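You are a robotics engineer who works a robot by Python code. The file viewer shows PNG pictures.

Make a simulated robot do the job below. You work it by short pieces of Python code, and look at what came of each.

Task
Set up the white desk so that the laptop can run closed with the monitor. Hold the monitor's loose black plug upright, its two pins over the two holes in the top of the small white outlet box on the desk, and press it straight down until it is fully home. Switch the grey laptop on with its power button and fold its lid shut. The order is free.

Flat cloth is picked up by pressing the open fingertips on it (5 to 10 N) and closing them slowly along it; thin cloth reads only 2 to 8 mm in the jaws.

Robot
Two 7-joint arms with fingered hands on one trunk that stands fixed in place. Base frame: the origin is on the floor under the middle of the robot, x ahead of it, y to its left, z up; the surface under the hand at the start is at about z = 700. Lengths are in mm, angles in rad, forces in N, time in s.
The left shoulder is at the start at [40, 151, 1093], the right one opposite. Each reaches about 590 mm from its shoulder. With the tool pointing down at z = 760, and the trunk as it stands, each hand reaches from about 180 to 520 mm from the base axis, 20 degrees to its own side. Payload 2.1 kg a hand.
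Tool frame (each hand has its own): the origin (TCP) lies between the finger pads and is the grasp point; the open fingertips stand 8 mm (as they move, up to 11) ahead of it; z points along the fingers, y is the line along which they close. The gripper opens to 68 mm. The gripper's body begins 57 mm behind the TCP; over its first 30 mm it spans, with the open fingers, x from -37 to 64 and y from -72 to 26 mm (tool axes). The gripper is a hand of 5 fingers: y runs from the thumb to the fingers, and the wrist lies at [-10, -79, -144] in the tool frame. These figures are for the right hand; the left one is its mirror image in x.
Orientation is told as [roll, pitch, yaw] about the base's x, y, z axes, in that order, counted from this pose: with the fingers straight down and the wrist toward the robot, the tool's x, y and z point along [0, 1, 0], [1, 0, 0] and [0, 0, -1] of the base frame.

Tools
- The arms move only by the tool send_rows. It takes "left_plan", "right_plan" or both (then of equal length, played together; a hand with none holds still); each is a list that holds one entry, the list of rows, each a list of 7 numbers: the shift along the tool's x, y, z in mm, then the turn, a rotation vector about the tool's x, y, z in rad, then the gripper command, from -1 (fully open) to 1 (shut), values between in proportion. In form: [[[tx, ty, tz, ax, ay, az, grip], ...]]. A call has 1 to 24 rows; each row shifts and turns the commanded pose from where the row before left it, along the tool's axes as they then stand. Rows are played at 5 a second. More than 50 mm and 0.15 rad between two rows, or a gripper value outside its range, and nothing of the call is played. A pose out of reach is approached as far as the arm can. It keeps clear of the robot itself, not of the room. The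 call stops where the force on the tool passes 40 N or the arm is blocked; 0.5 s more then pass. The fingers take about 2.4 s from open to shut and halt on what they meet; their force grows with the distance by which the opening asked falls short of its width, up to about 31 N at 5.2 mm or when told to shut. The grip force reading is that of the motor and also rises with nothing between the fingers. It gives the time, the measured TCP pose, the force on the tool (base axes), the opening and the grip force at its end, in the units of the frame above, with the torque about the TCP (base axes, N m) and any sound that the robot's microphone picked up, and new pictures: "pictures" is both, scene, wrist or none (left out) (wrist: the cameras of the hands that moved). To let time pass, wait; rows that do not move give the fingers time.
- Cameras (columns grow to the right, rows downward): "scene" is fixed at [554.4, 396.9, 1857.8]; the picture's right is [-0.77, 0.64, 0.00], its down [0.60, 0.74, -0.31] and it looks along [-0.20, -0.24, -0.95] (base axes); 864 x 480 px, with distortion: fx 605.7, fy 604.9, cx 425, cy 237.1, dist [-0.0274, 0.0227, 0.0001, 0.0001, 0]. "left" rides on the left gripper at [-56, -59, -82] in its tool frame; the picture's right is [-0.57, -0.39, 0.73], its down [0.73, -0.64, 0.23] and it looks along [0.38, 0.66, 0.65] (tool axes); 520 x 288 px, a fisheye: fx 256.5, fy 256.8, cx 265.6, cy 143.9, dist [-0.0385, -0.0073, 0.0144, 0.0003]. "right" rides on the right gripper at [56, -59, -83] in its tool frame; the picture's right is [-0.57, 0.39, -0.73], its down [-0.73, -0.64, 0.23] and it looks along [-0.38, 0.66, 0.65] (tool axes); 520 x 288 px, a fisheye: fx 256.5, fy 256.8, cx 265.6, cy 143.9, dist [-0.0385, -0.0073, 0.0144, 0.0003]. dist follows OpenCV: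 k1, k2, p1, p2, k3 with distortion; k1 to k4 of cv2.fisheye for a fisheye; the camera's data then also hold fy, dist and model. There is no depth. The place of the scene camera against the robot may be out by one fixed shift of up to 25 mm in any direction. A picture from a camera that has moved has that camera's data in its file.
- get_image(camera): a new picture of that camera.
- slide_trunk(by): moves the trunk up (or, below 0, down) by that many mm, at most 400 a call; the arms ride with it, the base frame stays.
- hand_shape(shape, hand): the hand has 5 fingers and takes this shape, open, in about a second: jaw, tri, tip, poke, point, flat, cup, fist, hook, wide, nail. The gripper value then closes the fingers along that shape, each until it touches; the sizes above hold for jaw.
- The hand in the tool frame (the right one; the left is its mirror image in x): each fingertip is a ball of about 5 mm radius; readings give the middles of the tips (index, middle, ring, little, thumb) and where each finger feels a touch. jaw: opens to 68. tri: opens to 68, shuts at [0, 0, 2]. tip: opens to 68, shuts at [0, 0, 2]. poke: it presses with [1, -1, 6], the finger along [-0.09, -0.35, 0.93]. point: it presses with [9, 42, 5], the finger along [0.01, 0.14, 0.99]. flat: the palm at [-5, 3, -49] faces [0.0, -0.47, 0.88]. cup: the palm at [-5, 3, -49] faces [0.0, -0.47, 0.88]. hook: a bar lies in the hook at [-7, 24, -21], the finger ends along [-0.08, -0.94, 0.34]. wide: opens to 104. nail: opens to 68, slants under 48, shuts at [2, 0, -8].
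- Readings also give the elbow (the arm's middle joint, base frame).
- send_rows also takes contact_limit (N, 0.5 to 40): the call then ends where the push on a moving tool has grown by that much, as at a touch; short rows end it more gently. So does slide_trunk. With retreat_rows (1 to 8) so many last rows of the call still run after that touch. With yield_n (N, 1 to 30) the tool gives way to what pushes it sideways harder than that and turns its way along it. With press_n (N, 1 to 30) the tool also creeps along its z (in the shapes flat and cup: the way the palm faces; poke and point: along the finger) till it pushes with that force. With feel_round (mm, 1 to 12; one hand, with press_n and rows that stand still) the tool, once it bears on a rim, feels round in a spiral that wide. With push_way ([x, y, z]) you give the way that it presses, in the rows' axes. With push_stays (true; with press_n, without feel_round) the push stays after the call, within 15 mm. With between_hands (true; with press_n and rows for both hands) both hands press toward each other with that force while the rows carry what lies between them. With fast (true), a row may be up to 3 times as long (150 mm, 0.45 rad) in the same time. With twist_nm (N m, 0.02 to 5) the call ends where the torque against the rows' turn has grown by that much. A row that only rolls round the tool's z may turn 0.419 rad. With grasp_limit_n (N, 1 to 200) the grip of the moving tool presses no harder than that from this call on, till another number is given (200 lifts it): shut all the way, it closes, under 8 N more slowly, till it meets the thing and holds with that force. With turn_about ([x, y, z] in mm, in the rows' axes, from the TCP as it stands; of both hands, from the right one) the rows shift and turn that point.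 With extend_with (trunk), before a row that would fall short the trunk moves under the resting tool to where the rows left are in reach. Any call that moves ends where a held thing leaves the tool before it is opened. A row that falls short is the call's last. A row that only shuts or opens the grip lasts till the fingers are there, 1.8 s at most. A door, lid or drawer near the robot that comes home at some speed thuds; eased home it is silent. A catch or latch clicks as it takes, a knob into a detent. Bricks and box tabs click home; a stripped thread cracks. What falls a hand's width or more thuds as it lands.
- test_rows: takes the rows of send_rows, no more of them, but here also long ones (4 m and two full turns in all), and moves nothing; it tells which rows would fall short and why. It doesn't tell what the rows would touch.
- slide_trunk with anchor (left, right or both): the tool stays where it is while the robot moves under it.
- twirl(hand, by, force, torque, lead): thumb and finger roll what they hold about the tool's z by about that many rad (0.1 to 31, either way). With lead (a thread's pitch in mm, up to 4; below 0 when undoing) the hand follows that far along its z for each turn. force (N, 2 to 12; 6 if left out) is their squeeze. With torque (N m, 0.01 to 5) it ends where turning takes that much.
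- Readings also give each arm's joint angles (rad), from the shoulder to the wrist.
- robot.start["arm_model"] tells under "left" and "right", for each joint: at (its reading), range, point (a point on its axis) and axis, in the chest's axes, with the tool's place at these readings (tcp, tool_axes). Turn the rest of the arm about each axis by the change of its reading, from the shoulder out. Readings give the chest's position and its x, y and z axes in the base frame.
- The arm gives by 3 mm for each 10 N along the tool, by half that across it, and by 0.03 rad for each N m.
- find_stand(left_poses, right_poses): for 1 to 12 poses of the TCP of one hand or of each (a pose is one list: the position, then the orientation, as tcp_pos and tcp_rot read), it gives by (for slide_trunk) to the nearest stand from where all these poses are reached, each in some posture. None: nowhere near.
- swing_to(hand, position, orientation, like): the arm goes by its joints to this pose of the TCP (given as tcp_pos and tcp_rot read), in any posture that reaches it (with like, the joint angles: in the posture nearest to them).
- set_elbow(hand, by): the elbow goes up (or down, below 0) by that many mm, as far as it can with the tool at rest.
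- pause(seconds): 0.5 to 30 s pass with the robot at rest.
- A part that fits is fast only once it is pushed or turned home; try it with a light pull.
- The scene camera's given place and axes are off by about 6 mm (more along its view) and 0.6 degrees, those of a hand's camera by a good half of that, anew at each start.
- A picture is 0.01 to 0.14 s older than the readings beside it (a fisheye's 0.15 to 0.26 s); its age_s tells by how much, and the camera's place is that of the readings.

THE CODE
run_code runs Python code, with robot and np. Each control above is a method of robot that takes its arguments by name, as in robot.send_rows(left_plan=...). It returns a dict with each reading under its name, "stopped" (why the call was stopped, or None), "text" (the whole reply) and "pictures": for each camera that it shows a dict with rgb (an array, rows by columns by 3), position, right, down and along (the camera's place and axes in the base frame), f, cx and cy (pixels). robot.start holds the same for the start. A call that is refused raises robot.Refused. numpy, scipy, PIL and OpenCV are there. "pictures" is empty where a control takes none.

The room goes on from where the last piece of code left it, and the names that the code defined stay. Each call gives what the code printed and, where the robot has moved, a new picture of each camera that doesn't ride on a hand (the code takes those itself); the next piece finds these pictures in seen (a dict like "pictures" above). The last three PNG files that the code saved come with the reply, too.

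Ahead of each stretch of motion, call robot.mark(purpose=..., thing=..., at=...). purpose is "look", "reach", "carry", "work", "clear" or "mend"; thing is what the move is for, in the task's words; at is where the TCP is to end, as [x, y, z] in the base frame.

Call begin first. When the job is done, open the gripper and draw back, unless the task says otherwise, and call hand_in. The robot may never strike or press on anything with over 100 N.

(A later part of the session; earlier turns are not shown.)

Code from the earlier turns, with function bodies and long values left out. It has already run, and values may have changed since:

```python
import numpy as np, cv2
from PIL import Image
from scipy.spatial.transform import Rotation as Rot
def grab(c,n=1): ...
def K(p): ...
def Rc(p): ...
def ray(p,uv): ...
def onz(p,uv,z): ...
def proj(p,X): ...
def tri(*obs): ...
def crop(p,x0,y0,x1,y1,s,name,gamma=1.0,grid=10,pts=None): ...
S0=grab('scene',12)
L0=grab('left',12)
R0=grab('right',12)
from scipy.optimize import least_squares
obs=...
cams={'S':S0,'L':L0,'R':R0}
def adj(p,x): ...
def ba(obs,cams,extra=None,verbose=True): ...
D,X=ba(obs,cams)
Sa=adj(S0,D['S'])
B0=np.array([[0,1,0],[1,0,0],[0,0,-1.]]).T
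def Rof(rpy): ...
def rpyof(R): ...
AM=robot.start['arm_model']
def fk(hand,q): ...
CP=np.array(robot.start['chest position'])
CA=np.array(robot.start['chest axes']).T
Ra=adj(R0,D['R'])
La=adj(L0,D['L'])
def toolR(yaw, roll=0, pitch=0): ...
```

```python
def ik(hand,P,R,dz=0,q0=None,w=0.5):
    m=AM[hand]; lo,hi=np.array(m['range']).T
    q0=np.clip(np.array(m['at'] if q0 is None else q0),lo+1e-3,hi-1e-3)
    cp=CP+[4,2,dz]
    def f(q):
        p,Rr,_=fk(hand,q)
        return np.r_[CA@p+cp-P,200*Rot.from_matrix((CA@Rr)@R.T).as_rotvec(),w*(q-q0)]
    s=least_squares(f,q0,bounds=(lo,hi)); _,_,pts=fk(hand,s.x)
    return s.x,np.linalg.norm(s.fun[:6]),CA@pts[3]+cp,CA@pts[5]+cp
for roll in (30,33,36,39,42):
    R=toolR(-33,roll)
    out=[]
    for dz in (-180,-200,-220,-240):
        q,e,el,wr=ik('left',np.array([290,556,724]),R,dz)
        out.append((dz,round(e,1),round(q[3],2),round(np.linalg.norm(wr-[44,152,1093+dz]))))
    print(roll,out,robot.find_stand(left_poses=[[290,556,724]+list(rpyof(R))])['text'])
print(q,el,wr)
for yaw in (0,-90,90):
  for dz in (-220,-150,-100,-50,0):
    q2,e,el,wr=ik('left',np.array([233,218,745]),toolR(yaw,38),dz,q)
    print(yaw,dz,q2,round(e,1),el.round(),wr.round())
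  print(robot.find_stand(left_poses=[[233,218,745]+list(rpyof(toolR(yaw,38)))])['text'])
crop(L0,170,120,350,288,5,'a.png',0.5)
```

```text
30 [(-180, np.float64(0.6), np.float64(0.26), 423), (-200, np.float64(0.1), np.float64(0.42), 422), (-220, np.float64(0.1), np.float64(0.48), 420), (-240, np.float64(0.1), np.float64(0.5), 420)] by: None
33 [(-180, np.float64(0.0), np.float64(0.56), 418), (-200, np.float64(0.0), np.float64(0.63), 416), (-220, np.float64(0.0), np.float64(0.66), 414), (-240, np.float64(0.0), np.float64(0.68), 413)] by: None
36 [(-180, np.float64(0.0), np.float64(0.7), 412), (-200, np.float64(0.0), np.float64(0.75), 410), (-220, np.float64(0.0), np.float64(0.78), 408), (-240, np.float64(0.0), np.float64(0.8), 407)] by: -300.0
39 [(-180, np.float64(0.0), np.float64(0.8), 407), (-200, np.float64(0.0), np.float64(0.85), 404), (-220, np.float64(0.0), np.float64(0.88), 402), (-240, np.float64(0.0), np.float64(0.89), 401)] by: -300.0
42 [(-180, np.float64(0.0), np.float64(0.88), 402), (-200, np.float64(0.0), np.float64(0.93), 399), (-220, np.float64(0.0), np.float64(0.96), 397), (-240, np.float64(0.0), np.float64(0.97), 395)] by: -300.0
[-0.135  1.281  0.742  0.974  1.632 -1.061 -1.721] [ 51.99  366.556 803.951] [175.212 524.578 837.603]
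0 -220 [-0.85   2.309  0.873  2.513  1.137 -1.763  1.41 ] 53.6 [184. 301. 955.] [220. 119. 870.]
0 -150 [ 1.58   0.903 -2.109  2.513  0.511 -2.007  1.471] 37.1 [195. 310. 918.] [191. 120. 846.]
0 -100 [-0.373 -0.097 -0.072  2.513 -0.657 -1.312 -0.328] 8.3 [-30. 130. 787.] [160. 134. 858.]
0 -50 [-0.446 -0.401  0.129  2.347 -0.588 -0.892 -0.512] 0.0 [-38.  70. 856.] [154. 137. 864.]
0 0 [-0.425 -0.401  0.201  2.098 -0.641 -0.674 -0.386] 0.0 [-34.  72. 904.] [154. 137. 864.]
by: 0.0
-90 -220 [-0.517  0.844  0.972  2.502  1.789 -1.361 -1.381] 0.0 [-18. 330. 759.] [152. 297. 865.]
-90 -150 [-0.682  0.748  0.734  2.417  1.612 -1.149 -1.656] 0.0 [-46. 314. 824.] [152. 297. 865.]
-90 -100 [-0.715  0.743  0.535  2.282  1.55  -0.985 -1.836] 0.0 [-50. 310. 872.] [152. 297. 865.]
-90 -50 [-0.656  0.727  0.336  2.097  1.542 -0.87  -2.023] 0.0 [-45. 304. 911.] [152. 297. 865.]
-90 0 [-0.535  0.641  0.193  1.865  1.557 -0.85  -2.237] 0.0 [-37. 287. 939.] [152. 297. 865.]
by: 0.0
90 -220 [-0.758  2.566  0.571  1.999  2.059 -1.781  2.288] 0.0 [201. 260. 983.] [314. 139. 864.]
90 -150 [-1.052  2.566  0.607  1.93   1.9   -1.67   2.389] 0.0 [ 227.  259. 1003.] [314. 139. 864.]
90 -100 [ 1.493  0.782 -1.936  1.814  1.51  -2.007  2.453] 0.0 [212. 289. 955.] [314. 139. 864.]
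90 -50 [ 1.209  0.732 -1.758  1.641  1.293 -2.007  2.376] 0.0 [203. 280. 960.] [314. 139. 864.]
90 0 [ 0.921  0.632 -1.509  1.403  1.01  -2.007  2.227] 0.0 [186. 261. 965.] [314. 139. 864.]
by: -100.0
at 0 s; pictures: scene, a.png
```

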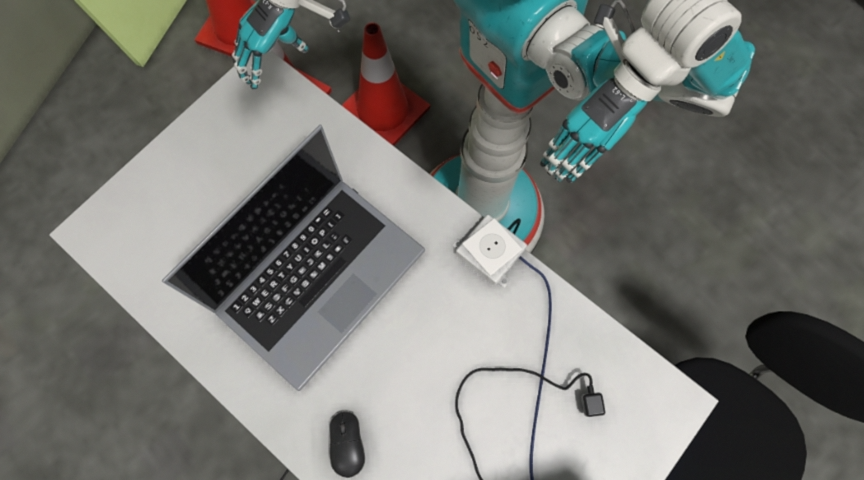

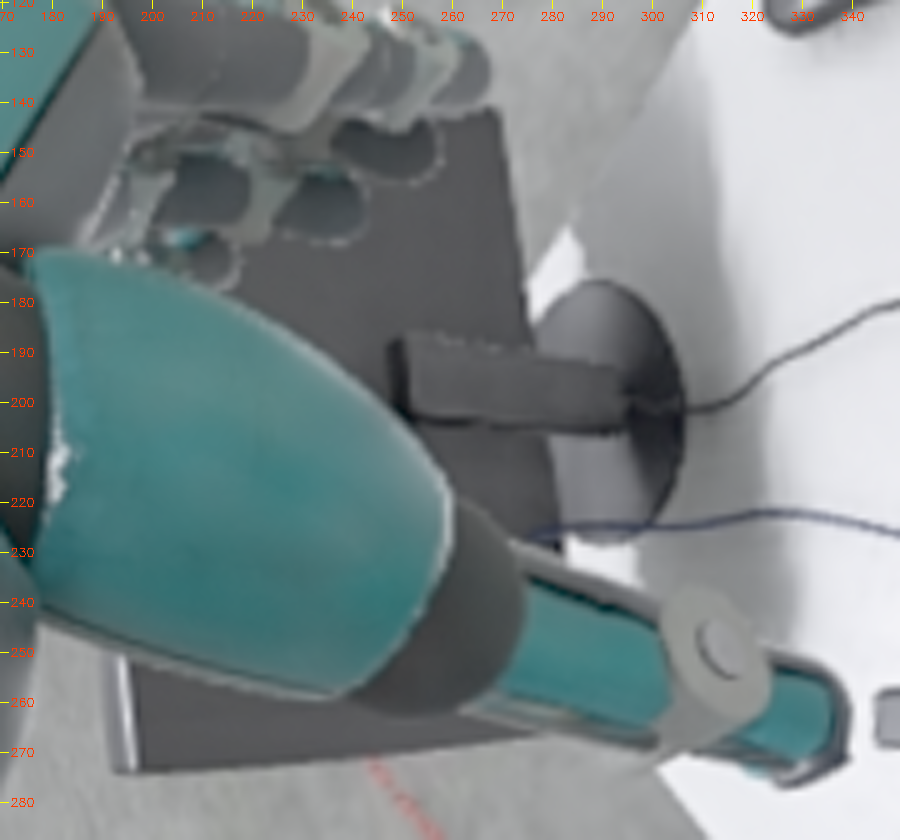

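```python
last=robot.start
def pose(h,r=None):
    r=r or last; return np.array(r[h+'_tcp_pos'],float),Rof(r[h+'_tcp_rot'])
def rows_from(P0,R0_,poses,grips):
    rows=[];P,R=P0,R0_
    if np.isscalar(grips): grips=[grips]*len(poses)
    for (Pn,Rn),g in zip(poses,grips):
        rows.append([float(v) for v in np.r_[R.T@(np.array(Pn)-P),Rot.from_matrix(R.T@Rn).as_rotvec(),g]]);P,R=np.array(Pn,float),Rn
    return rows
P,R=pose('left')
for roll in (30,36,42):
  for dz in (0,180,220,260):
    rows=rows_from(P,R,[(np.array([270,520,790+dz]),toolR(-33,roll)),(np.array([290,556,724+dz]),toolR(-33,roll))],-1)
    print(roll,dz,robot.test_rows(left_plan=[rows])['text'])
u=np.array([0.52,0.85,0])
for roll in (30,38):
  print([(d,robot.find_stand(left_poses=[list(np.array([290,556,724])+u*d)+list(rpyof(toolR(-33,roll)))])['by']) for d in range(-90,30,8)])
```

```text
30 0 left hand would fall short: row 2 (row 2: the arm is stretched; short by 72.0 mm and 0.0 rad; the last pose is in reach with the trunk moved by -150.0 mm; with extend_with the robot looks for a place from which the rows are in reach)
left fingertips at the last pose, as now bent (base frame): [[320.0, 532.0, 721.0], [326.0, 540.0, 726.0], [331.0, 547.0, 734.0], [331.0, 550.0, 749.0], [257.0, 577.0, 724.0]]
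30 180 every row is in reach
left fingertips at the last pose, as now bent (base frame): [[320.0, 532.0, 901.0], [326.0, 540.0, 906.0], [331.0, 547.0, 914.0], [330.0, 550.0, 929.0], [257.0, 577.0, 904.0]]
30 220 every row is in reach
left fingertips at the last pose, as now bent (base frame): [[320.0, 532.0, 941.0], [326.0, 540.0, 946.0], [330.0, 547.0, 954.0], [330.0, 550.0, 969.0], [257.0, 577.0, 944.0]]
30 260 every row is in reach
left fingertips at the last pose, as now bent (base frame): [[320.0, 532.0, 981.0], [326.0, 540.0, 986.0], [330.0, 547.0, 994.0], [330.0, 550.0, 1009.0], [257.0, 577.0, 984.0]]
36 0 left hand would fall short: row 2 (row 2: the arm is stretched; short by 62.0 mm and 0.0 rad; the last pose is in reach with the trunk moved by -150.0 mm; with extend_with the robot looks for a place from which the rows are in reach)
left fingertips at the last pose, as now bent (base frame): [[320.0, 532.0, 721.0], [326.0, 540.0, 727.0], [330.0, 546.0, 736.0], [329.0, 548.0, 751.0], [257.0, 577.0, 724.0]]
36 180 every row is in reach
left fingertips at the last pose, as now bent (base frame): [[320.0, 532.0, 901.0], [326.0, 540.0, 907.0], [330.0, 546.0, 916.0], [329.0, 548.0, 931.0], [257.0, 577.0, 904.0]]
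36 220 every row is in reach
left fingertips at the last pose, as now bent (base frame): [[320.0, 532.0, 941.0], [326.0, 540.0, 947.0], [330.0, 546.0, 956.0], [329.0, 548.0, 971.0], [257.0, 577.0, 944.0]]
36 260 every row is in reach
left fingertips at the last pose, as now bent (base frame): [[320.0, 532.0, 981.0], [326.0, 540.0, 987.0], [330.0, 546.0, 996.0], [329.0, 548.0, 1011.0], [257.0, 577.0, 984.0]]
42 0 left hand would fall short: row 2 (row 2: the arm is stretched; short by 55.0 mm and 0.0 rad; the last pose is in reach with the trunk moved by -200.0 mm; with extend_with the robot looks for a place from which the rows are in reach)
left fingertips at the last pose, as now bent (base frame): [[321.0, 533.0, 721.0], [326.0, 540.0, 728.0], [330.0, 545.0, 737.0], [328.0, 545.0, 753.0], [257.0, 577.0, 724.0]]
42 180 every row is in reach
left fingertips at the last pose, as now bent (base frame): [[320.0, 533.0, 901.0], [326.0, 540.0, 908.0], [329.0, 545.0, 917.0], [327.0, 545.0, 933.0], [257.0, 577.0, 904.0]]
42 220 every row is in reach
left fingertips at the last pose, as now bent (base frame): [[320.0, 533.0, 941.0], [326.0, 540.0, 948.0], [329.0, 545.0, 957.0], [327.0, 545.0, 973.0], [257.0, 577.0, 944.0]]
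42 260 every row is in reach
left fingertips at the last pose, as now bent (base frame): [[320.0, 533.0, 981.0], [326.0, 540.0, 988.0], [329.0, 545.0, 997.0], [327.0, 545.0, 1013.0], [257.0, 577.0, 984.0]]
[(-90, -200.0), (-82, -200.0), (-74, -200.0), (-66, -200.0), (-58, -200.0), (-50, -200.0), (-42, -200.0), (-34, -200.0), (-26, -200.0), (-18, -200.0), (-10, None), (-2, None), (6, None), (14, None), (22, None)]
[(-90, -200.0), (-82, -200.0), (-74, -200.0), (-66, -200.0), (-58, -200.0), (-50, -200.0), (-42, -200.0), (-34, -200.0), (-26, -300.0), (-18, -300.0), (-10, -300.0), (-2, -300.0), (6, -300.0), (14, None), (22, None)]
at 0 s; pictures: scene
```

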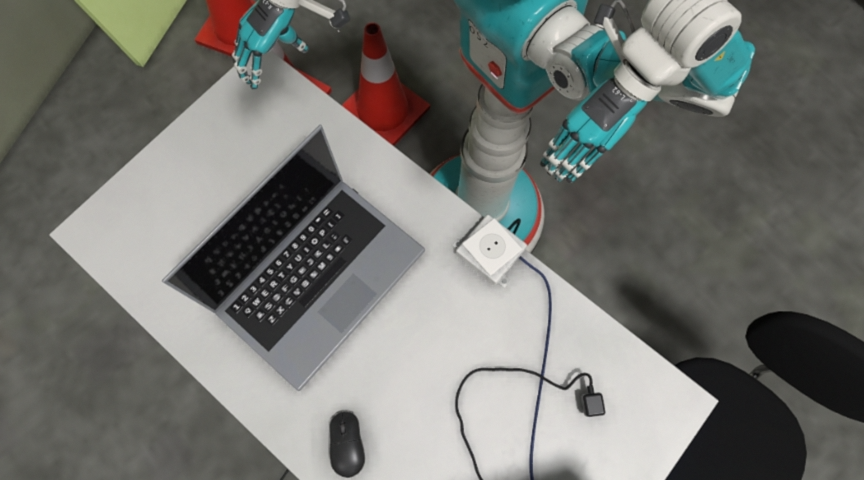

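```python
for roll in (10,18,22,25,28):
  for dz in (200,):
    rows=rows_from(P,R,[(np.array([270,520,790+dz]),toolR(-33,roll)),(np.array([290,556,724+dz]),toolR(-33,roll))],-1)
    print(roll,dz,robot.test_rows(left_plan=[rows])['text'].split('\n')[0])
for yaw in (0,-90):
 for dz in (200,150,100,50,0):
    rows=rows_from(P,R,[(np.array([270,520,990]),toolR(-33,30)),(np.array([290,556,924]),toolR(-33,30)),(np.array([260,400,980]),toolR(-33/2+yaw/2,30)),(np.array([260,400,780+dz]),toolR(-33/2+yaw/2,30)),(np.array([233,218,780+dz]),toolR(yaw,30)),(np.array([233,218,742+dz]),toolR(yaw,30))],-1)
    print(yaw,dz,robot.test_rows(left_plan=[rows])['text'].split('\n')[0])
# where would the plug show in the left camera from pre-grasp poses
CT={}
for h,p in (('left',L0),('right',R0)):
    Pq,Rq=pose(h); CT[h]=(Rq.T@(p['position']-Pq),Rq.T@Rc(p)); print(CT[h])
def camat(h,Pq,Rq):
    q=dict(L0); q['position']=Pq+Rq@CT[h][0]; q['right'],q['down'],q['along']=(Rq@CT[h][1]).T; return q
Rg=toolR(-33,30)
for off in ([0,0,60],[0,0,40],-Rg[:,2]*50,[-25,-38,35]):
    c=camat('left',np.array([290,556,724])+off,Rg); print(off,c['position'],proj(c,[[290,556,735],[290,556,700]]))
```

```text
10 200 left hand would fall short: row 1, 2 (row 1: the arm is stretched; short by 9.0 mm and 0.017 rad; no clear posture reaches the last pose from here; with extend_with the robot looks for a place from which the rows are in reach)
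18 200 left hand would fall short: row 2 (row 2: the arm is stretched; short by 47.0 mm and 0.0 rad; no clear posture reaches the last pose from here; it does with the tool turned by [0.506, 0.087, 0.122] rad about the base axes; with extend_with the robot looks for a place from which the rows are in reach)
22 200 left hand would fall short: row 2 (row 2: the arm is stretched; short by 30.0 mm and 0.0 rad; no clear posture reaches the last pose from here; it does with the tool turned by [0.489, 0.087, 0.14] rad about the base axes; with extend_with the robot looks for a place from which the rows are in reach)
25 200 left hand would fall short: row 2 (row 2: the arm is stretched; short by 17.0 mm and 0.0 rad; no clear posture reaches the last pose from here; it does with the tool turned by [0.489, 0.087, 0.157] rad about the base axes; with extend_with the robot looks for a place from which the rows are in reach)
28 200 left hand would fall short: row 2 (row 2: the arm is stretched; short by 6.0 mm and 0.0 rad; the last pose is in reach with the trunk moved by -50.0 mm; with extend_with the robot looks for a place from which the rows are in reach)
0 200 left hand would fall short: row 5, 6 (row 5: joint 4 at its end (1 is at the shoulder); short by 116.0 mm and 0.175 rad; the last pose is in reach with the trunk moved by 150.0 mm; with extend_with the robot looks for a place from which the rows are in reach)
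0 150 left hand would fall short: row 5, 6 (row 5: joint 4 at its end (1 is at the shoulder); short by 115.0 mm and 0.175 rad; the last pose is in reach with the trunk moved by 100.0 mm; with extend_with the robot looks for a place from which the rows are in reach)
0 100 left hand would fall short: row 5, 6 (row 5: joint 4 at its end (1 is at the shoulder); short by 93.0 mm and 0.14 rad; the last pose is in reach with the trunk moved by 50.0 mm; with extend_with the robot looks for a place from which the rows are in reach)
0 50 left hand would fall short: row 5 (row 5: joint 4 at its end (1 is at the shoulder); short by 23.0 mm and 0.035 rad; another posture of the arm reaches the last pose; with extend_with the robot looks for a place from which the rows are in reach)
0 0 every row is in reach
-90 200 every row is in reach
-90 150 every row is in reach
-90 100 every row is in reach
-90 50 every row is in reach
-90 0 every row is in reach
(array([-54.557, -57.411, -82.785]), array([[-0.566,  0.734,  0.376],
       [-0.386, -0.639,  0.665],
       [ 0.728,  0.231,  0.645]]))
(array([ 55.463, -56.736, -80.099]), array([[-0.566, -0.734, -0.375],
       [ 0.388, -0.639,  0.664],
       [-0.727,  0.231,  0.647]]))
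[0, 0, 60] [193.574 512.928 828.416] [[362.168 170.495]
 [400.049 157.491]]
[0, 0, 40] [193.574 512.928 808.416] [[333.726 179.547]
 [380.056 164.494]]
[-13.616 -20.967  43.301] [179.958 491.961 811.717] [[324.501 206.782]
 [367.473 190.59 ]]
[-25, -38, 35] [168.574 474.928 803.416] [[303.422 228.895]
 [346.745 212.34 ]]
at 0 s; pictures: scene
```

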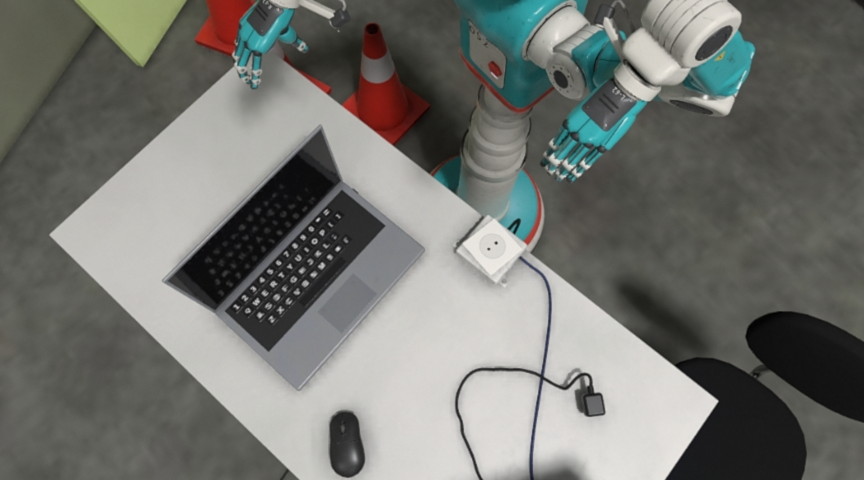

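```python
for roll in (32,35):
 for yaw in (0,-90,-179):
  for dz in (200,100,40,0,-30,-60,-100,-150):
    rows=rows_from(P,R,[(np.array([270,520,1000]),toolR(-33,roll)),(np.array([290,556,934]),toolR(-33,roll)),(np.array([260,400,980]),toolR(-33/2+yaw/2,roll)),(np.array([260,400,790+dz]),toolR(-33/2+yaw/2,roll)),(np.array([233,218,780+dz]),toolR(yaw,roll)),(np.array([233,218,742+dz]),toolR(yaw,roll))],-1)
    print(roll,yaw,dz,robot.test_rows(left_plan=[rows])['text'].split('\n')[0][:150])
```

```text
32 0 200 left hand would fall short: row 5, 6 (row 5: joint 4 at its end (1 is at the shoulder); short by 121.0 mm and 0.175 rad; the last pose is in reach wit
32 0 100 left hand would fall short: row 5, 6 (row 5: joint 4 at its end (1 is at the shoulder); short by 100.0 mm and 0.157 rad; the last pose is in reach wit
32 0 40 every row is in reach
32 0 0 every row is in reach
32 0 -30 every row is in reach
32 0 -60 every row is in reach
32 0 -100 every row is in reach
32 0 -150 every row is in reach
32 -90 200 every row is in reach
32 -90 100 every row is in reach
32 -90 40 every row is in reach
32 -90 0 every row is in reach
32 -90 -30 every row is in reach
32 -90 -60 every row is in reach
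32 -90 -100 every row is in reach
32 -90 -150 left hand would fall short: row 4, 5, 6 (row 4: the arm is stretched; short by 36.0 mm and 0.0 rad; another posture of the arm reaches the last pose; 
32 -179 200 every row is in reach
32 -179 100 every row is in reach
32 -179 40 left hand would fall short: row 6 (row 6: joint 7 at its end (1 is at the shoulder); short by 5.0 mm and 0.0 rad; another posture of the arm reaches t
32 -179 0 left hand would fall short: row 5, 6 (row 5: joint 7 at its end (1 is at the shoulder); short by 40.0 mm and 0.279 rad; another posture of the arm rea
32 -179 -30 left hand would fall short: row 4, 5, 6 (row 4: joint 7 at its end (1 is at the shoulder); short by 29.0 mm and 0.0 rad; another posture of the arm re
32 -179 -60 left hand would fall short: row 4, 5, 6 (row 4: joint 7 at its end (1 is at the shoulder); short by 59.0 mm and 0.0 rad; another posture of the arm re
32 -179 -100 left hand would fall short: row 4, 5, 6 (row 4: joint 7 at its end (1 is at the shoulder); short by 97.0 mm and 0.0 rad; the last pose is in reach wit
32 -179 -150 left hand would fall short: row 4, 5, 6 (row 4: joint 7 at its end (1 is at the shoulder); short by 147.0 mm and 0.0 rad; the last pose is in reach wi
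35 0 200 left hand would fall short: row 5, 6 (row 5: joint 4 at its end (1 is at the shoulder); short by 128.0 mm and 0.192 rad; the last pose is in reach wit
35 0 100 left hand would fall short: row 5, 6 (row 5: joint 4 at its end (1 is at the shoulder); short by 104.0 mm and 0.157 rad; the last pose is in reach wit
35 0 40 every row is in reach
35 0 0 every row is in reach
35 0 -30 every row is in reach
35 0 -60 every row is in reach
35 0 -100 every row is in reach
35 0 -150 every row is in reach
35 -90 200 every row is in reach
35 -90 100 every row is in reach
35 -90 40 every row is in reach
35 -90 0 every row is in reach
35 -90 -30 every row is in reach
35 -90 -60 every row is in reach
35 -90 -100 every row is in reach
35 -90 -150 left hand would fall short: row 4, 5, 6 (row 4: the arm is stretched; short by 35.0 mm and 0.0 rad; another posture of the arm reaches the last pose; 
35 -179 200 every row is in reach
35 -179 100 every row is in reach
35 -179 40 left hand would fall short: row 6 (row 6: joint 6, 7 at its end (1 is at the shoulder); short by 19.0 mm and 0.0 rad; another posture of the arm reach
35 -179 0 left hand would fall short: row 5, 6 (row 5: joint 7 at its end (1 is at the shoulder); short by 129.0 mm and 0.908 rad; another posture of the arm re
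35 -179 -30 left hand would fall short: row 4, 5, 6 (row 4: joint 7 at its end (1 is at the shoulder); short by 33.0 mm and 0.0 rad; another posture of the arm re
35 -179 -60 left hand would fall short: row 4, 5, 6 (row 4: joint 7 at its end (1 is at the shoulder); short by 63.0 mm and 0.0 rad; another posture of the arm re
35 -179 -100 left hand would fall short: row 4, 5, 6 (row 4: joint 7 at its end (1 is at the shoulder); short by 103.0 mm and 0.0 rad; the last pose is in reach wi
35 -179 -150 left hand would fall short: row 4, 5, 6 (row 4: joint 7 at its end (1 is at the shoulder); short by 152.0 mm and 0.0 rad; the last pose is in reach wi
at 0 s; pictures: scene
```

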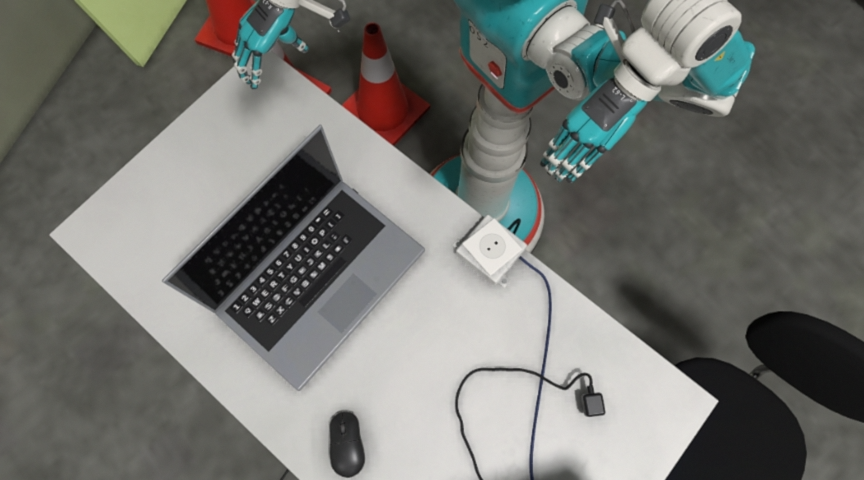

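```python
from scipy.interpolate import PchipInterpolator, CubicSpline
from scipy.spatial.transform import Slerp
def path(P0,R0_,wps,vmax=40,wmax=0.12,n=None,ease=True):
    Ps=np.array([P0]+[w[0] for w in wps],float); Rs=Rot.from_matrix([R0_]+[w[1] for w in wps])
    d=[max(np.linalg.norm(Ps[i+1]-Ps[i])/vmax,(Rs[i].inv()*Rs[i+1]).magnitude()/wmax,1e-3) for i in range(len(wps))]
    s=np.r_[0,np.cumsum(d)]
    if n is None: n=int(np.ceil(s[-1]))+(2 if ease and s[-1]>1.5 else 0)
    v=np.ones(n)
    if ease and n>=4: v[[0,-1]]=0.33; v[[1,-2]]=0.72
    t=np.clip(np.cumsum(v)/v.sum()*s[-1],0,s[-1])
    f=PchipInterpolator(s,Ps); sl=Slerp(s,Rs)
    return [(f(x),sl(x).as_matrix()) for x in t]
def show(r,h):
    print('t',r['time_s'],'stopped',r['stopped'])
    print('\n'.join(l for l in r['text'].split('\n') if not l.startswith(('right' if h=='left' else 'left' if h=='right' else '#')+'_') and not l.startswith('time_s')))
def go(h,wps,grip,test=False,vmax=40,wmax=0.12,n=None,ease=True,hold=0,quiet=False,**kw):
    global last
    P,R=pose(h); ps=path(P,R,wps,vmax,wmax,n,ease); ps+= [ps[-1]]*hold
    rows=rows_from(P,R,ps,grip)
    t=robot.test_rows(**{h+'_plan':[rows]})['text']
    if test or not t.startswith('every row'):
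        print(len(rows),'rows; NOT MOVED:',t); return None
    last=robot.send_rows(**{h+'_plan':[rows]},**kw)
    if not quiet: show(last,h)
    return last
Rg=toolR(-33,34)
pre=np.array([290,556,724])+np.array([-30,-46,48])
robot.mark(purpose='reach',thing="monitor's black plug",at=[float(v) for v in pre])
last=robot.slide_trunk(by=-210); show(last,'both')
r=go('left',[(pre,Rg)],-1)
if r:
    L1=grab('left',8); crop(L1,0,0,520,288,2,'a.png',0.8,grid=20)
```

```text
t 3.1 stopped None
left_tcp_pos: [241.1, 279.6, 1067.6]
left_tcp_rot: [0.0, 0.0, -0.001]
left_force: [0.3, -0.8, 0.5]
left_ft_torque: [-0.02, 0.05, 0.01]
left_finger_gap: 67.7
left_gripper_force: 0.1
left_shape: jaw
left_fingertips: [[-4.2, 38.5, 1.5], [7.2, 38.1, 3.3], [17.9, 39.7, 0.3], [27.7, 36.5, -11.8], [0.3, -38.7, 1.2]]
left_joint angles: [0.431, 2.279, 0.756, 1.264, 2.147, -1.904, 0.209]
left_elbow: [55.0, 305.7, 1039.1]
right_tcp_pos: [412.1, -46.9, 998.5]
right_tcp_rot: [-0.001, 0.001, -0.001]
right_force: [0.3, -0.2, 0.8]
right_ft_torque: [-0.02, -0.01, 0.0]
right_finger_gap: 67.9
right_gripper_force: 0.2
right_shape: jaw
right_fingertips: [[4.6, 37.8, 2.2], [-6.8, 38.6, 2.8], [-18.0, 39.6, 0.7], [-27.9, 36.7, -11.5], [-0.3, -38.9, 1.0]]
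right_joint angles: [2.269, 0.197, -0.937, 1.145, 1.127, -2.021, 0.787]
right_elbow: [253.8, -173.1, 992.8]
trunk travel left (down, up): [-124.0, 780.0]
chest position: [55.1, 1.8, 886.6]
chest axes: [[0.9736, -0.0003, -0.2283], [0.0, 1.0, -0.0013], [0.2283, 0.0013, 0.9736]]
t 6.8 stopped None
left_tcp_pos: [258.9, 506.4, 772.5]
left_tcp_rot: [0.593, 0.005, -0.573]
left_force: [-0.3, -0.1, 0.6]
left_ft_torque: [-0.01, 0.01, -0.01]
left_finger_gap: 67.7
left_gripper_force: 0.0
left_shape: jaw
left_fingertips: [[-4.2, 38.5, 1.5], [7.2, 38.1, 3.3], [17.9, 39.7, 0.3], [28.5, 37.5, -12.8], [0.3, -38.7, 1.2]]
left_joint angles: [1.871, 2.033, -1.518, 1.464, 1.984, -0.953, -1.475]
left_elbow: [-5.2, 357.4, 879.7]
left joints allow a turn about the tool's z of: [2.094, -0.524]
trunk travel left (down, up): [-124.0, 780.0]
chest position: [54.2, 1.2, 884.8]
chest axes: [[0.9737, -0.0005, -0.228], [0.0, 1.0, -0.0021], [0.228, 0.002, 0.9737]]
at 7 s; pictures: scene, a.png
```

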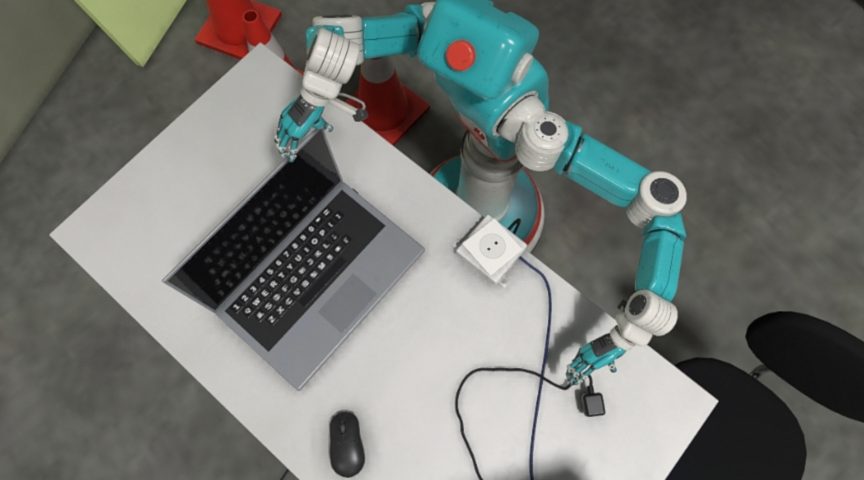

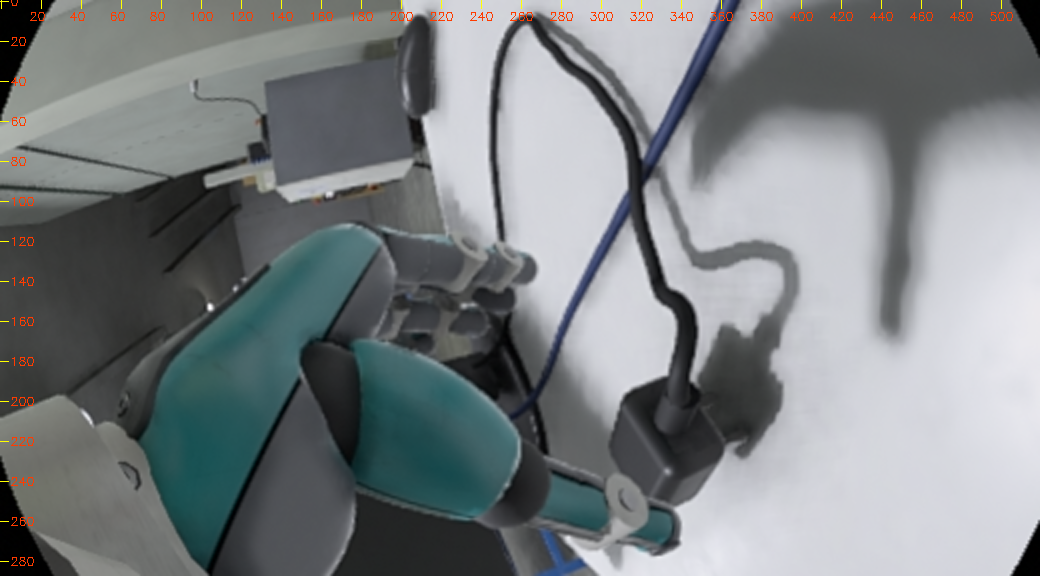

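```python
L1=grab('left',16); P1,R1=pose('left')
crop(L1,290,130,410,270,7,'a.png',0.55)
def upright(p,target,fov,name,size=(900,700),gamma=0.6,lines=None):
    o=np.array(p['position']); a=np.array(target)-o; a/=np.linalg.norm(a)
    rt=np.cross(a,[0,0,1.]); rt/=np.linalg.norm(rt); dn=np.cross(a,rt)
    W,H=size; f=W/2/np.tan(np.radians(fov/2))
    u,v=np.meshgrid(np.arange(W)-W/2,np.arange(H)-H/2)
    Xs=o+100*(a+u[...,None]/f*rt+v[...,None]/f*dn)
    uv=proj(p,Xs.reshape(-1,3)).reshape(H,W,2).astype(np.float32)
    img=255*(p.get('avg',p['rgb']).astype(np.float32)/255)**gamma
    c=np.clip(cv2.remap(img,uv[...,0],uv[...,1],cv2.INTER_CUBIC),0,255).astype(np.uint8)
    if lines is not None:
        def pp(X): d=np.array(X)-o; return (int(W/2+f*(d@rt)/(d@a)),int(H/2+f*(d@dn)/(d@a)))
        for A,Bq in lines: cv2.line(c,pp(A),pp(Bq),(255,0,0),1,cv2.LINE_AA)
    Image.fromarray(c).save(name)
    return dict(position=o,right=rt,down=dn,along=a,f=f,fy=f,cx=W/2,cy=H/2,dist=np.zeros(5),model='radial')
V1=upright(L1,[285,548,720],40,'b.png')
S1=grab('scene',12)
crop(S1,550,330,640,430,9,'c.png',0.7)
```

```text
at 7 s; pictures: a.png, b.png, c.png
```

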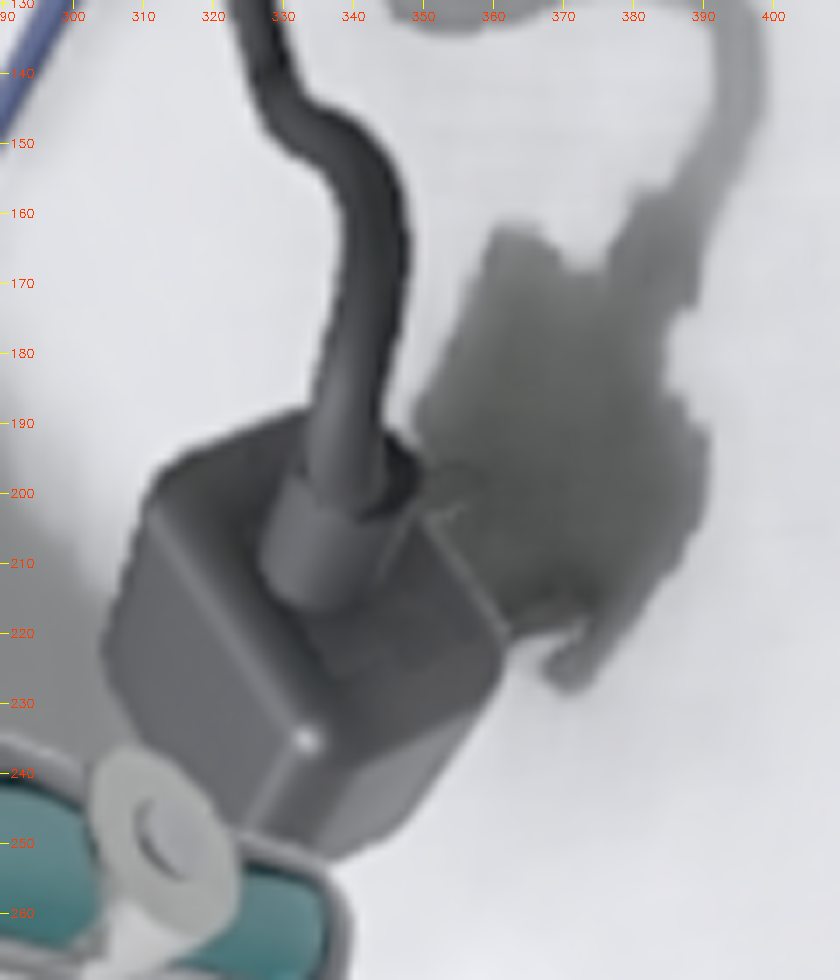

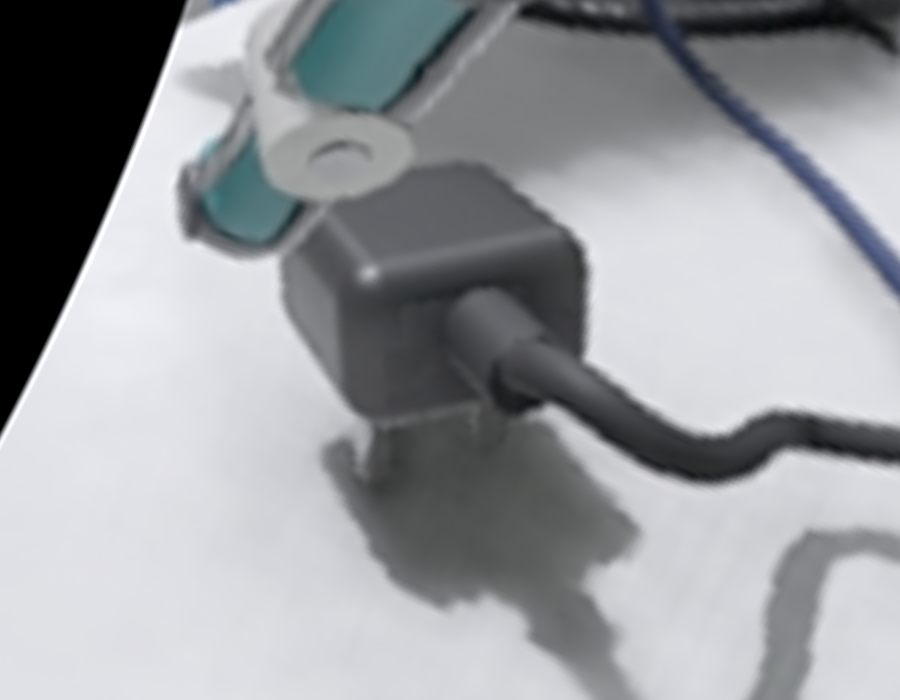

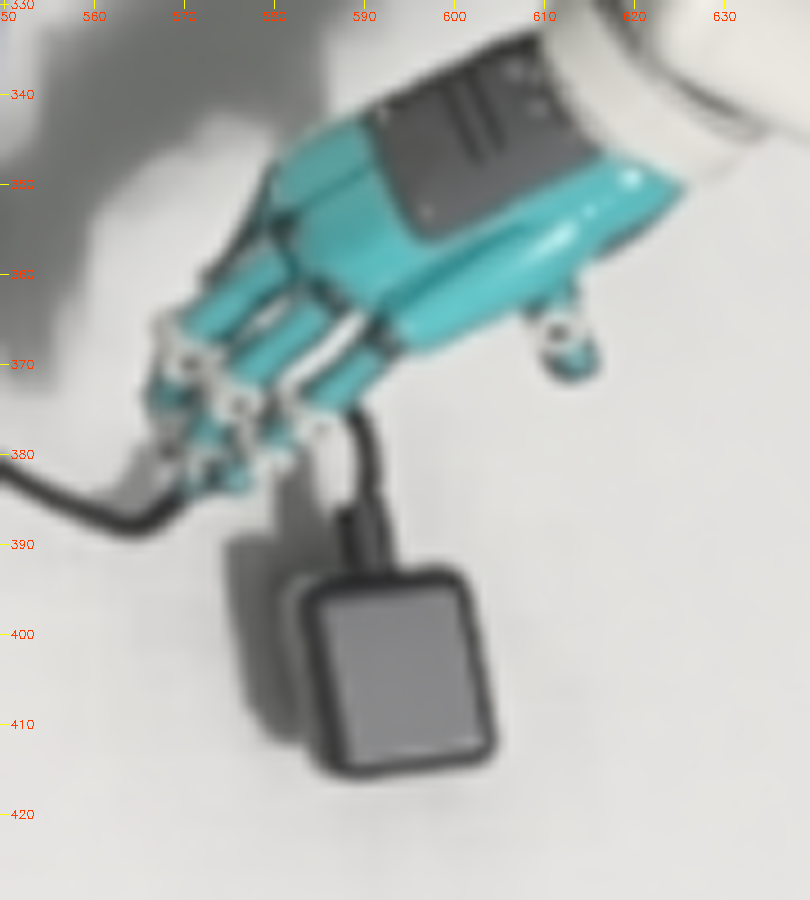

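```python
from scipy.ndimage import map_coordinates
def edge_pts(p,poly,centre,half=3,step=1.5):
    g=p['avg'].mean(2); out=[]
    for A,Bq in zip(poly[:-1],poly[1:]):
        A=np.array(A,float);Bq=np.array(Bq,float);d=Bq-A;Ln=np.linalg.norm(d);d/=Ln;nn=np.array([d[1],-d[0]])
        if nn@(A-centre)<0: nn=-nn
        for s in np.arange(0,Ln,step):
            t=np.arange(-half,half+.01,0.1);q=A+d*s+t[:,None]*nn
            v=map_coordinates(g,[q[:,1],q[:,0]],order=3); gr=np.gradient(v); i=np.argmax(gr)
            out.append(q[i])
    return np.array(out)
eL=np.vstack([edge_pts(L1,[(307,231),(304,223),(310,201),(314,195.5),(331,188.5)],np.array([332,220])),
              edge_pts(L1,[(362,224),(360,230),(348,246),(343,250),(339,252)],np.array([332,220]))])
eS=np.vstack([edge_pts(S1,[(595,392.5),(600,392.3),(602,396),(604.8,411),(603.5,414.5),(589,416.3),(586,415.5)],np.array([594,404]),2,1)])
eL0=edge_pts(L0,[(355,256.5),(346,257),(344.2,259),(344.5,267),(346.5,269.3),(355,269.5),(358,268.3)],np.array([351,263]),2,1)
def sdf(Xs,c,Rb,hd,r):
    q=np.abs((Xs-c)@Rb)-(hd-r); return np.linalg.norm(np.maximum(q,0),axis=-1)+np.minimum(q.max(-1),0)-r
def rays(p,uvs): return np.array(p['position'],float),np.array([ray(p,uv)[1] for uv in uvs])
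def sil(od,c,Rb,hd,r,shift=0):
    o,ds=od; o=o+shift; t=((c-o)@ds.T)[:,None]+np.arange(-35,35,0.25)[None]
    return sdf(o+ds[:,None]*t[...,None],c,Rb,hd,r).min(1)
def plugR(yaw,roll=0,pitch=0): return Rot.from_euler('xyz',[roll,pitch,yaw],degrees=True).as_matrix()
for uv in [(372,476),(486,443)]: print(onz(V1,uv,702))
odL=rays(L1,eL); odS=rays(Sa,eS); odL0=rays(La,eL0)
odB=rays(V1,[(385,422),(420,414),(460,405)])
odSl=rays(Sa,[(582.5,398),(583.5,404),(584.7,411)])
def f(x):
    c=x[:3];Rb=plugR(x[3],x[4]);hd=x[5:8];r=x[8];pl=x[9]
    res=list(sil(odL,c,Rb,hd,r)/0.3)+list(sil(odB,c,Rb,hd,r)/0.3)+list(sil(odS,c,Rb,hd,r,np.r_[x[10:12],0])/0.7)+list(sil(odSl,c,Rb,hd,r,np.r_[x[10:12],0])/3)+list(sil(odL0,c,Rb,hd,r,np.r_[x[12:14],0])/1.5)
    for sg,uv in ((-1,(372,476)),(1,(486,443))):
        tip=c+Rb@[sg*9.5,x[14],-hd[2]-pl+2]; res+=list((proj(V1,tip)[0]-uv)/4); res.append((tip[2]-702)/2)
    res+=list(x[10:14]/3)+[x[14]/3]
    return np.array(res)
s=least_squares(f,[290,556,728,-33,0,17,19,11,4,17,0,0,0,0,0],loss='soft_l1',diff_step=None); xp=s.x; print(xp,s.cost,len(s.fun))
print(np.sqrt(np.diag(np.linalg.inv(s.jac.T@s.jac))))
def boxlines(c,Rb,hd,pl=None,py=0):
    import itertools
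    cs=[np.array(v) for v in itertools.product([-1,1],repeat=3)];Ls=[]
    for i,a in enumerate(cs):
        for b in cs[i+1:]:
            if np.abs(a-b).sum()==2: Ls.append((c+Rb@(a*hd),c+Rb@(b*hd)))
    if pl:
        for sg in(-1,1): Ls.append((c+Rb@[sg*9.5,py,-hd[2]],c+Rb@[sg*9.5,py,-hd[2]-pl]))
    return Ls
upright(L1,[285,548,720],40,'b.png',lines=boxlines(xp[:3],plugR(xp[3],xp[4]),xp[5:8],xp[9],xp[14]))
tips=P1+np.array(last['left_fingertips'])@R1.T
crop(L1,190,110,370,288,5,'a.png',0.6,pts=np.vstack([proj(L1,tips),eL]))
crop(S1,550,330,640,430,9,'c.png',0.7,pts=np.vstack([proj(Sa,tips),eS]))
```

```text
[273.81  554.069 702.   ]
[290.345 545.068 702.   ]
[284.193 551.48  730.195 -33.131  -3.149  17.523  19.484  11.671   6.377
  19.522  -6.698  -4.219  -4.576  -3.998   0.269] 11.77751285119423 173
[1.221 0.871 0.806 0.421 0.577 0.233 0.175 0.26  0.595 0.922 1.277 0.889
 1.172 0.756 1.283]
at 7 s; pictures: b.png, a.png, c.png
```

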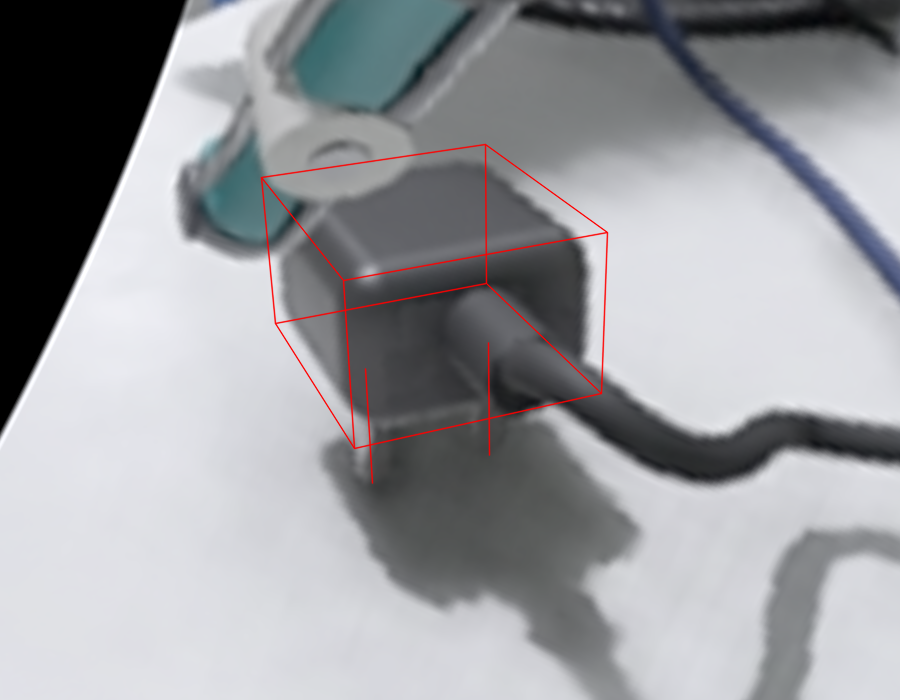

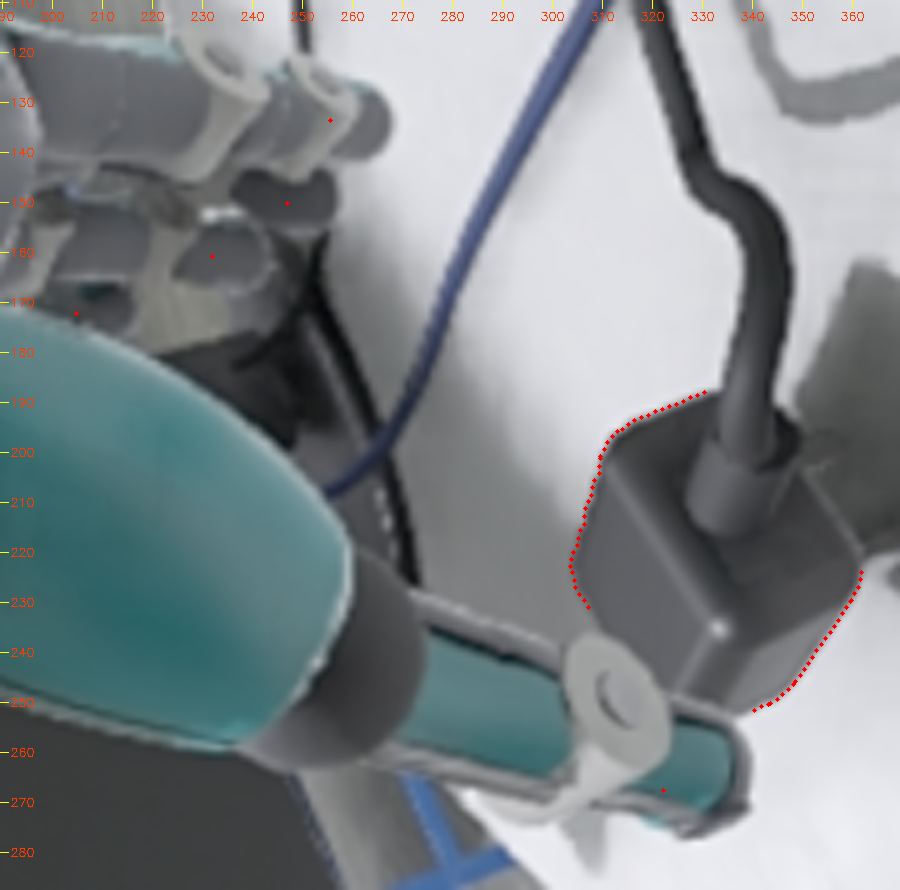

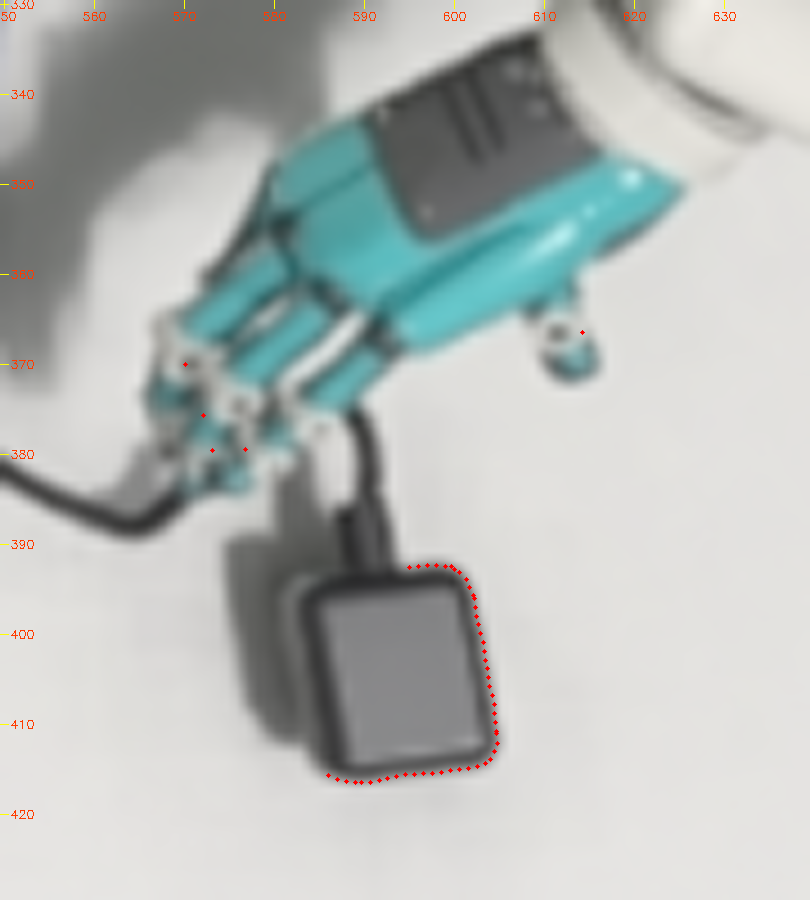

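```python
r=robot.get_image(camera='left'); print(r['text']); print(r.keys())
print(R1.T@(L1['position']-P1), R1.T@Rc(L1), CT['left'])
print(robot.test_rows(left_plan=[[[0,0,0,0,0,0,-1]]])['text']); print(tips)
```

```text
taken
dict_keys(['stopped', 'text', 'taken', 'pictures'])
[-55.089 -58.141 -81.634] [[-0.565  0.733  0.379]
 [-0.385 -0.641  0.664]
 [ 0.729  0.229  0.645]] (array([-54.557, -57.411, -82.785]), array([[-0.566,  0.734,  0.376],
       [-0.386, -0.639,  0.665],
       [ 0.728,  0.231,  0.645]]))
every row is in reach
left fingertips at the last pose, as now bent (base frame): [[290.0, 485.0, 769.0], [296.0, 493.0, 774.0], [300.0, 499.0, 783.0], [299.0, 501.0, 799.0], [227.0, 530.0, 772.0]]
[[289.801 483.315 768.716]
 [295.157 492.307 773.597]
 [300.438 497.464 782.056]
 [299.457 499.846 798.854]
 [226.877 528.156 771.866]]
at 7 s; pictures: scene
```

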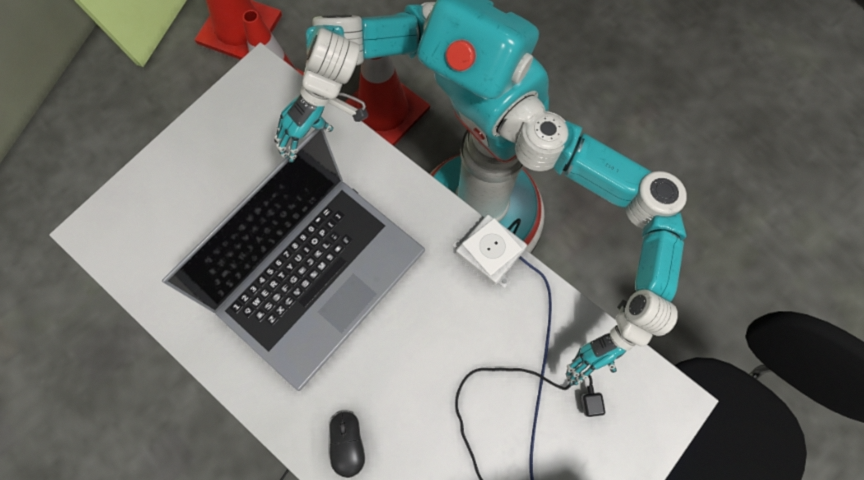

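```python
yp=np.array([np.sin(np.radians(33)),np.cos(np.radians(33)),0]); xpv=np.array([yp[1],-yp[0],0])
G=np.array([284.5,552,731.5])-2*yp
robot.mark(purpose='reach',thing="monitor's black plug",at=[float(v) for v in G])
last=robot.hand_shape(shape='tri',hand='left'); show(last,'left')
r=go('left',[(G,Rg)],-0.6,vmax=20)
if r:
    L2=grab('left',16); P2,R2=pose('left'); S2=grab('scene',8)
    tips=P2+np.array(last['left_fingertips'])@R2.T
    crop(L2,190,90,410,288,4,'a.png',0.6,pts=proj(L2,tips))
    V2=upright(L2,[284,552,722],55,'b.png',lines=boxlines(xp[:3],plugR(xp[3],xp[4]),xp[5:8],xp[9],xp[14]))
    crop(S2,550,340,640,440,9,'c.png',0.7,pts=proj(Sa,tips))
```

```text
t 7.7 stopped None
left_tcp_pos: [258.9, 506.5, 772.4]
left_tcp_rot: [0.593, 0.005, -0.573]
left_force: [1.0, 0.2, -0.3]
left_ft_torque: [0.05, 0.0, 0.0]
left_finger_gap: 64.4
left_gripper_force: 0.0
left_shape: tri
left_fingertips: [[-6.0, 38.2, 2.2], [5.7, 38.2, 2.9], [17.1, -5.3, -34.0], [23.7, -5.8, -37.8], [0.3, -38.7, 1.2]]
left_joint angles: [1.871, 2.033, -1.518, 1.464, 1.984, -0.955, -1.475]
left_elbow: [-5.2, 357.4, 879.7]
trunk travel left (down, up): [-124.0, 780.0]
chest position: [54.2, 1.3, 884.8]
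chest axes: [[0.9737, -0.0005, -0.228], [0.0, 1.0, -0.0021], [0.228, 0.0021, 0.9737]]
t 9.3 stopped None
left_tcp_pos: [284.2, 552.3, 731.7]
left_tcp_rot: [0.591, -0.007, -0.582]
left_force: [0.4, -0.3, 0.3]
left_ft_torque: [-0.02, -0.01, -0.01]
left_finger_gap: 55.3
left_gripper_force: 0.1
left_shape: tri
left_fingertips: [[-5.9, 32.6, 3.2], [5.9, 31.5, 3.5], [16.6, -5.2, -37.5], [24.1, -6.0, -40.7], [-0.7, -33.5, 1.8]]
left_joint angles: [1.986, 1.759, -1.82, 0.937, 2.285, -0.937, -1.864]
left_elbow: [55.8, 370.6, 871.1]
left joints allow a turn about the tool's z of: [0.524, -0.698]
trunk travel left (down, up): [-124.0, 780.0]
chest position: [54.6, 1.5, 884.8]
chest axes: [[0.9735, -0.0005, -0.2285], [0.0, 1.0, -0.0024], [0.2285, 0.0023, 0.9735]]
at 9 s; pictures: scene, a.png, b.png, c.png
```

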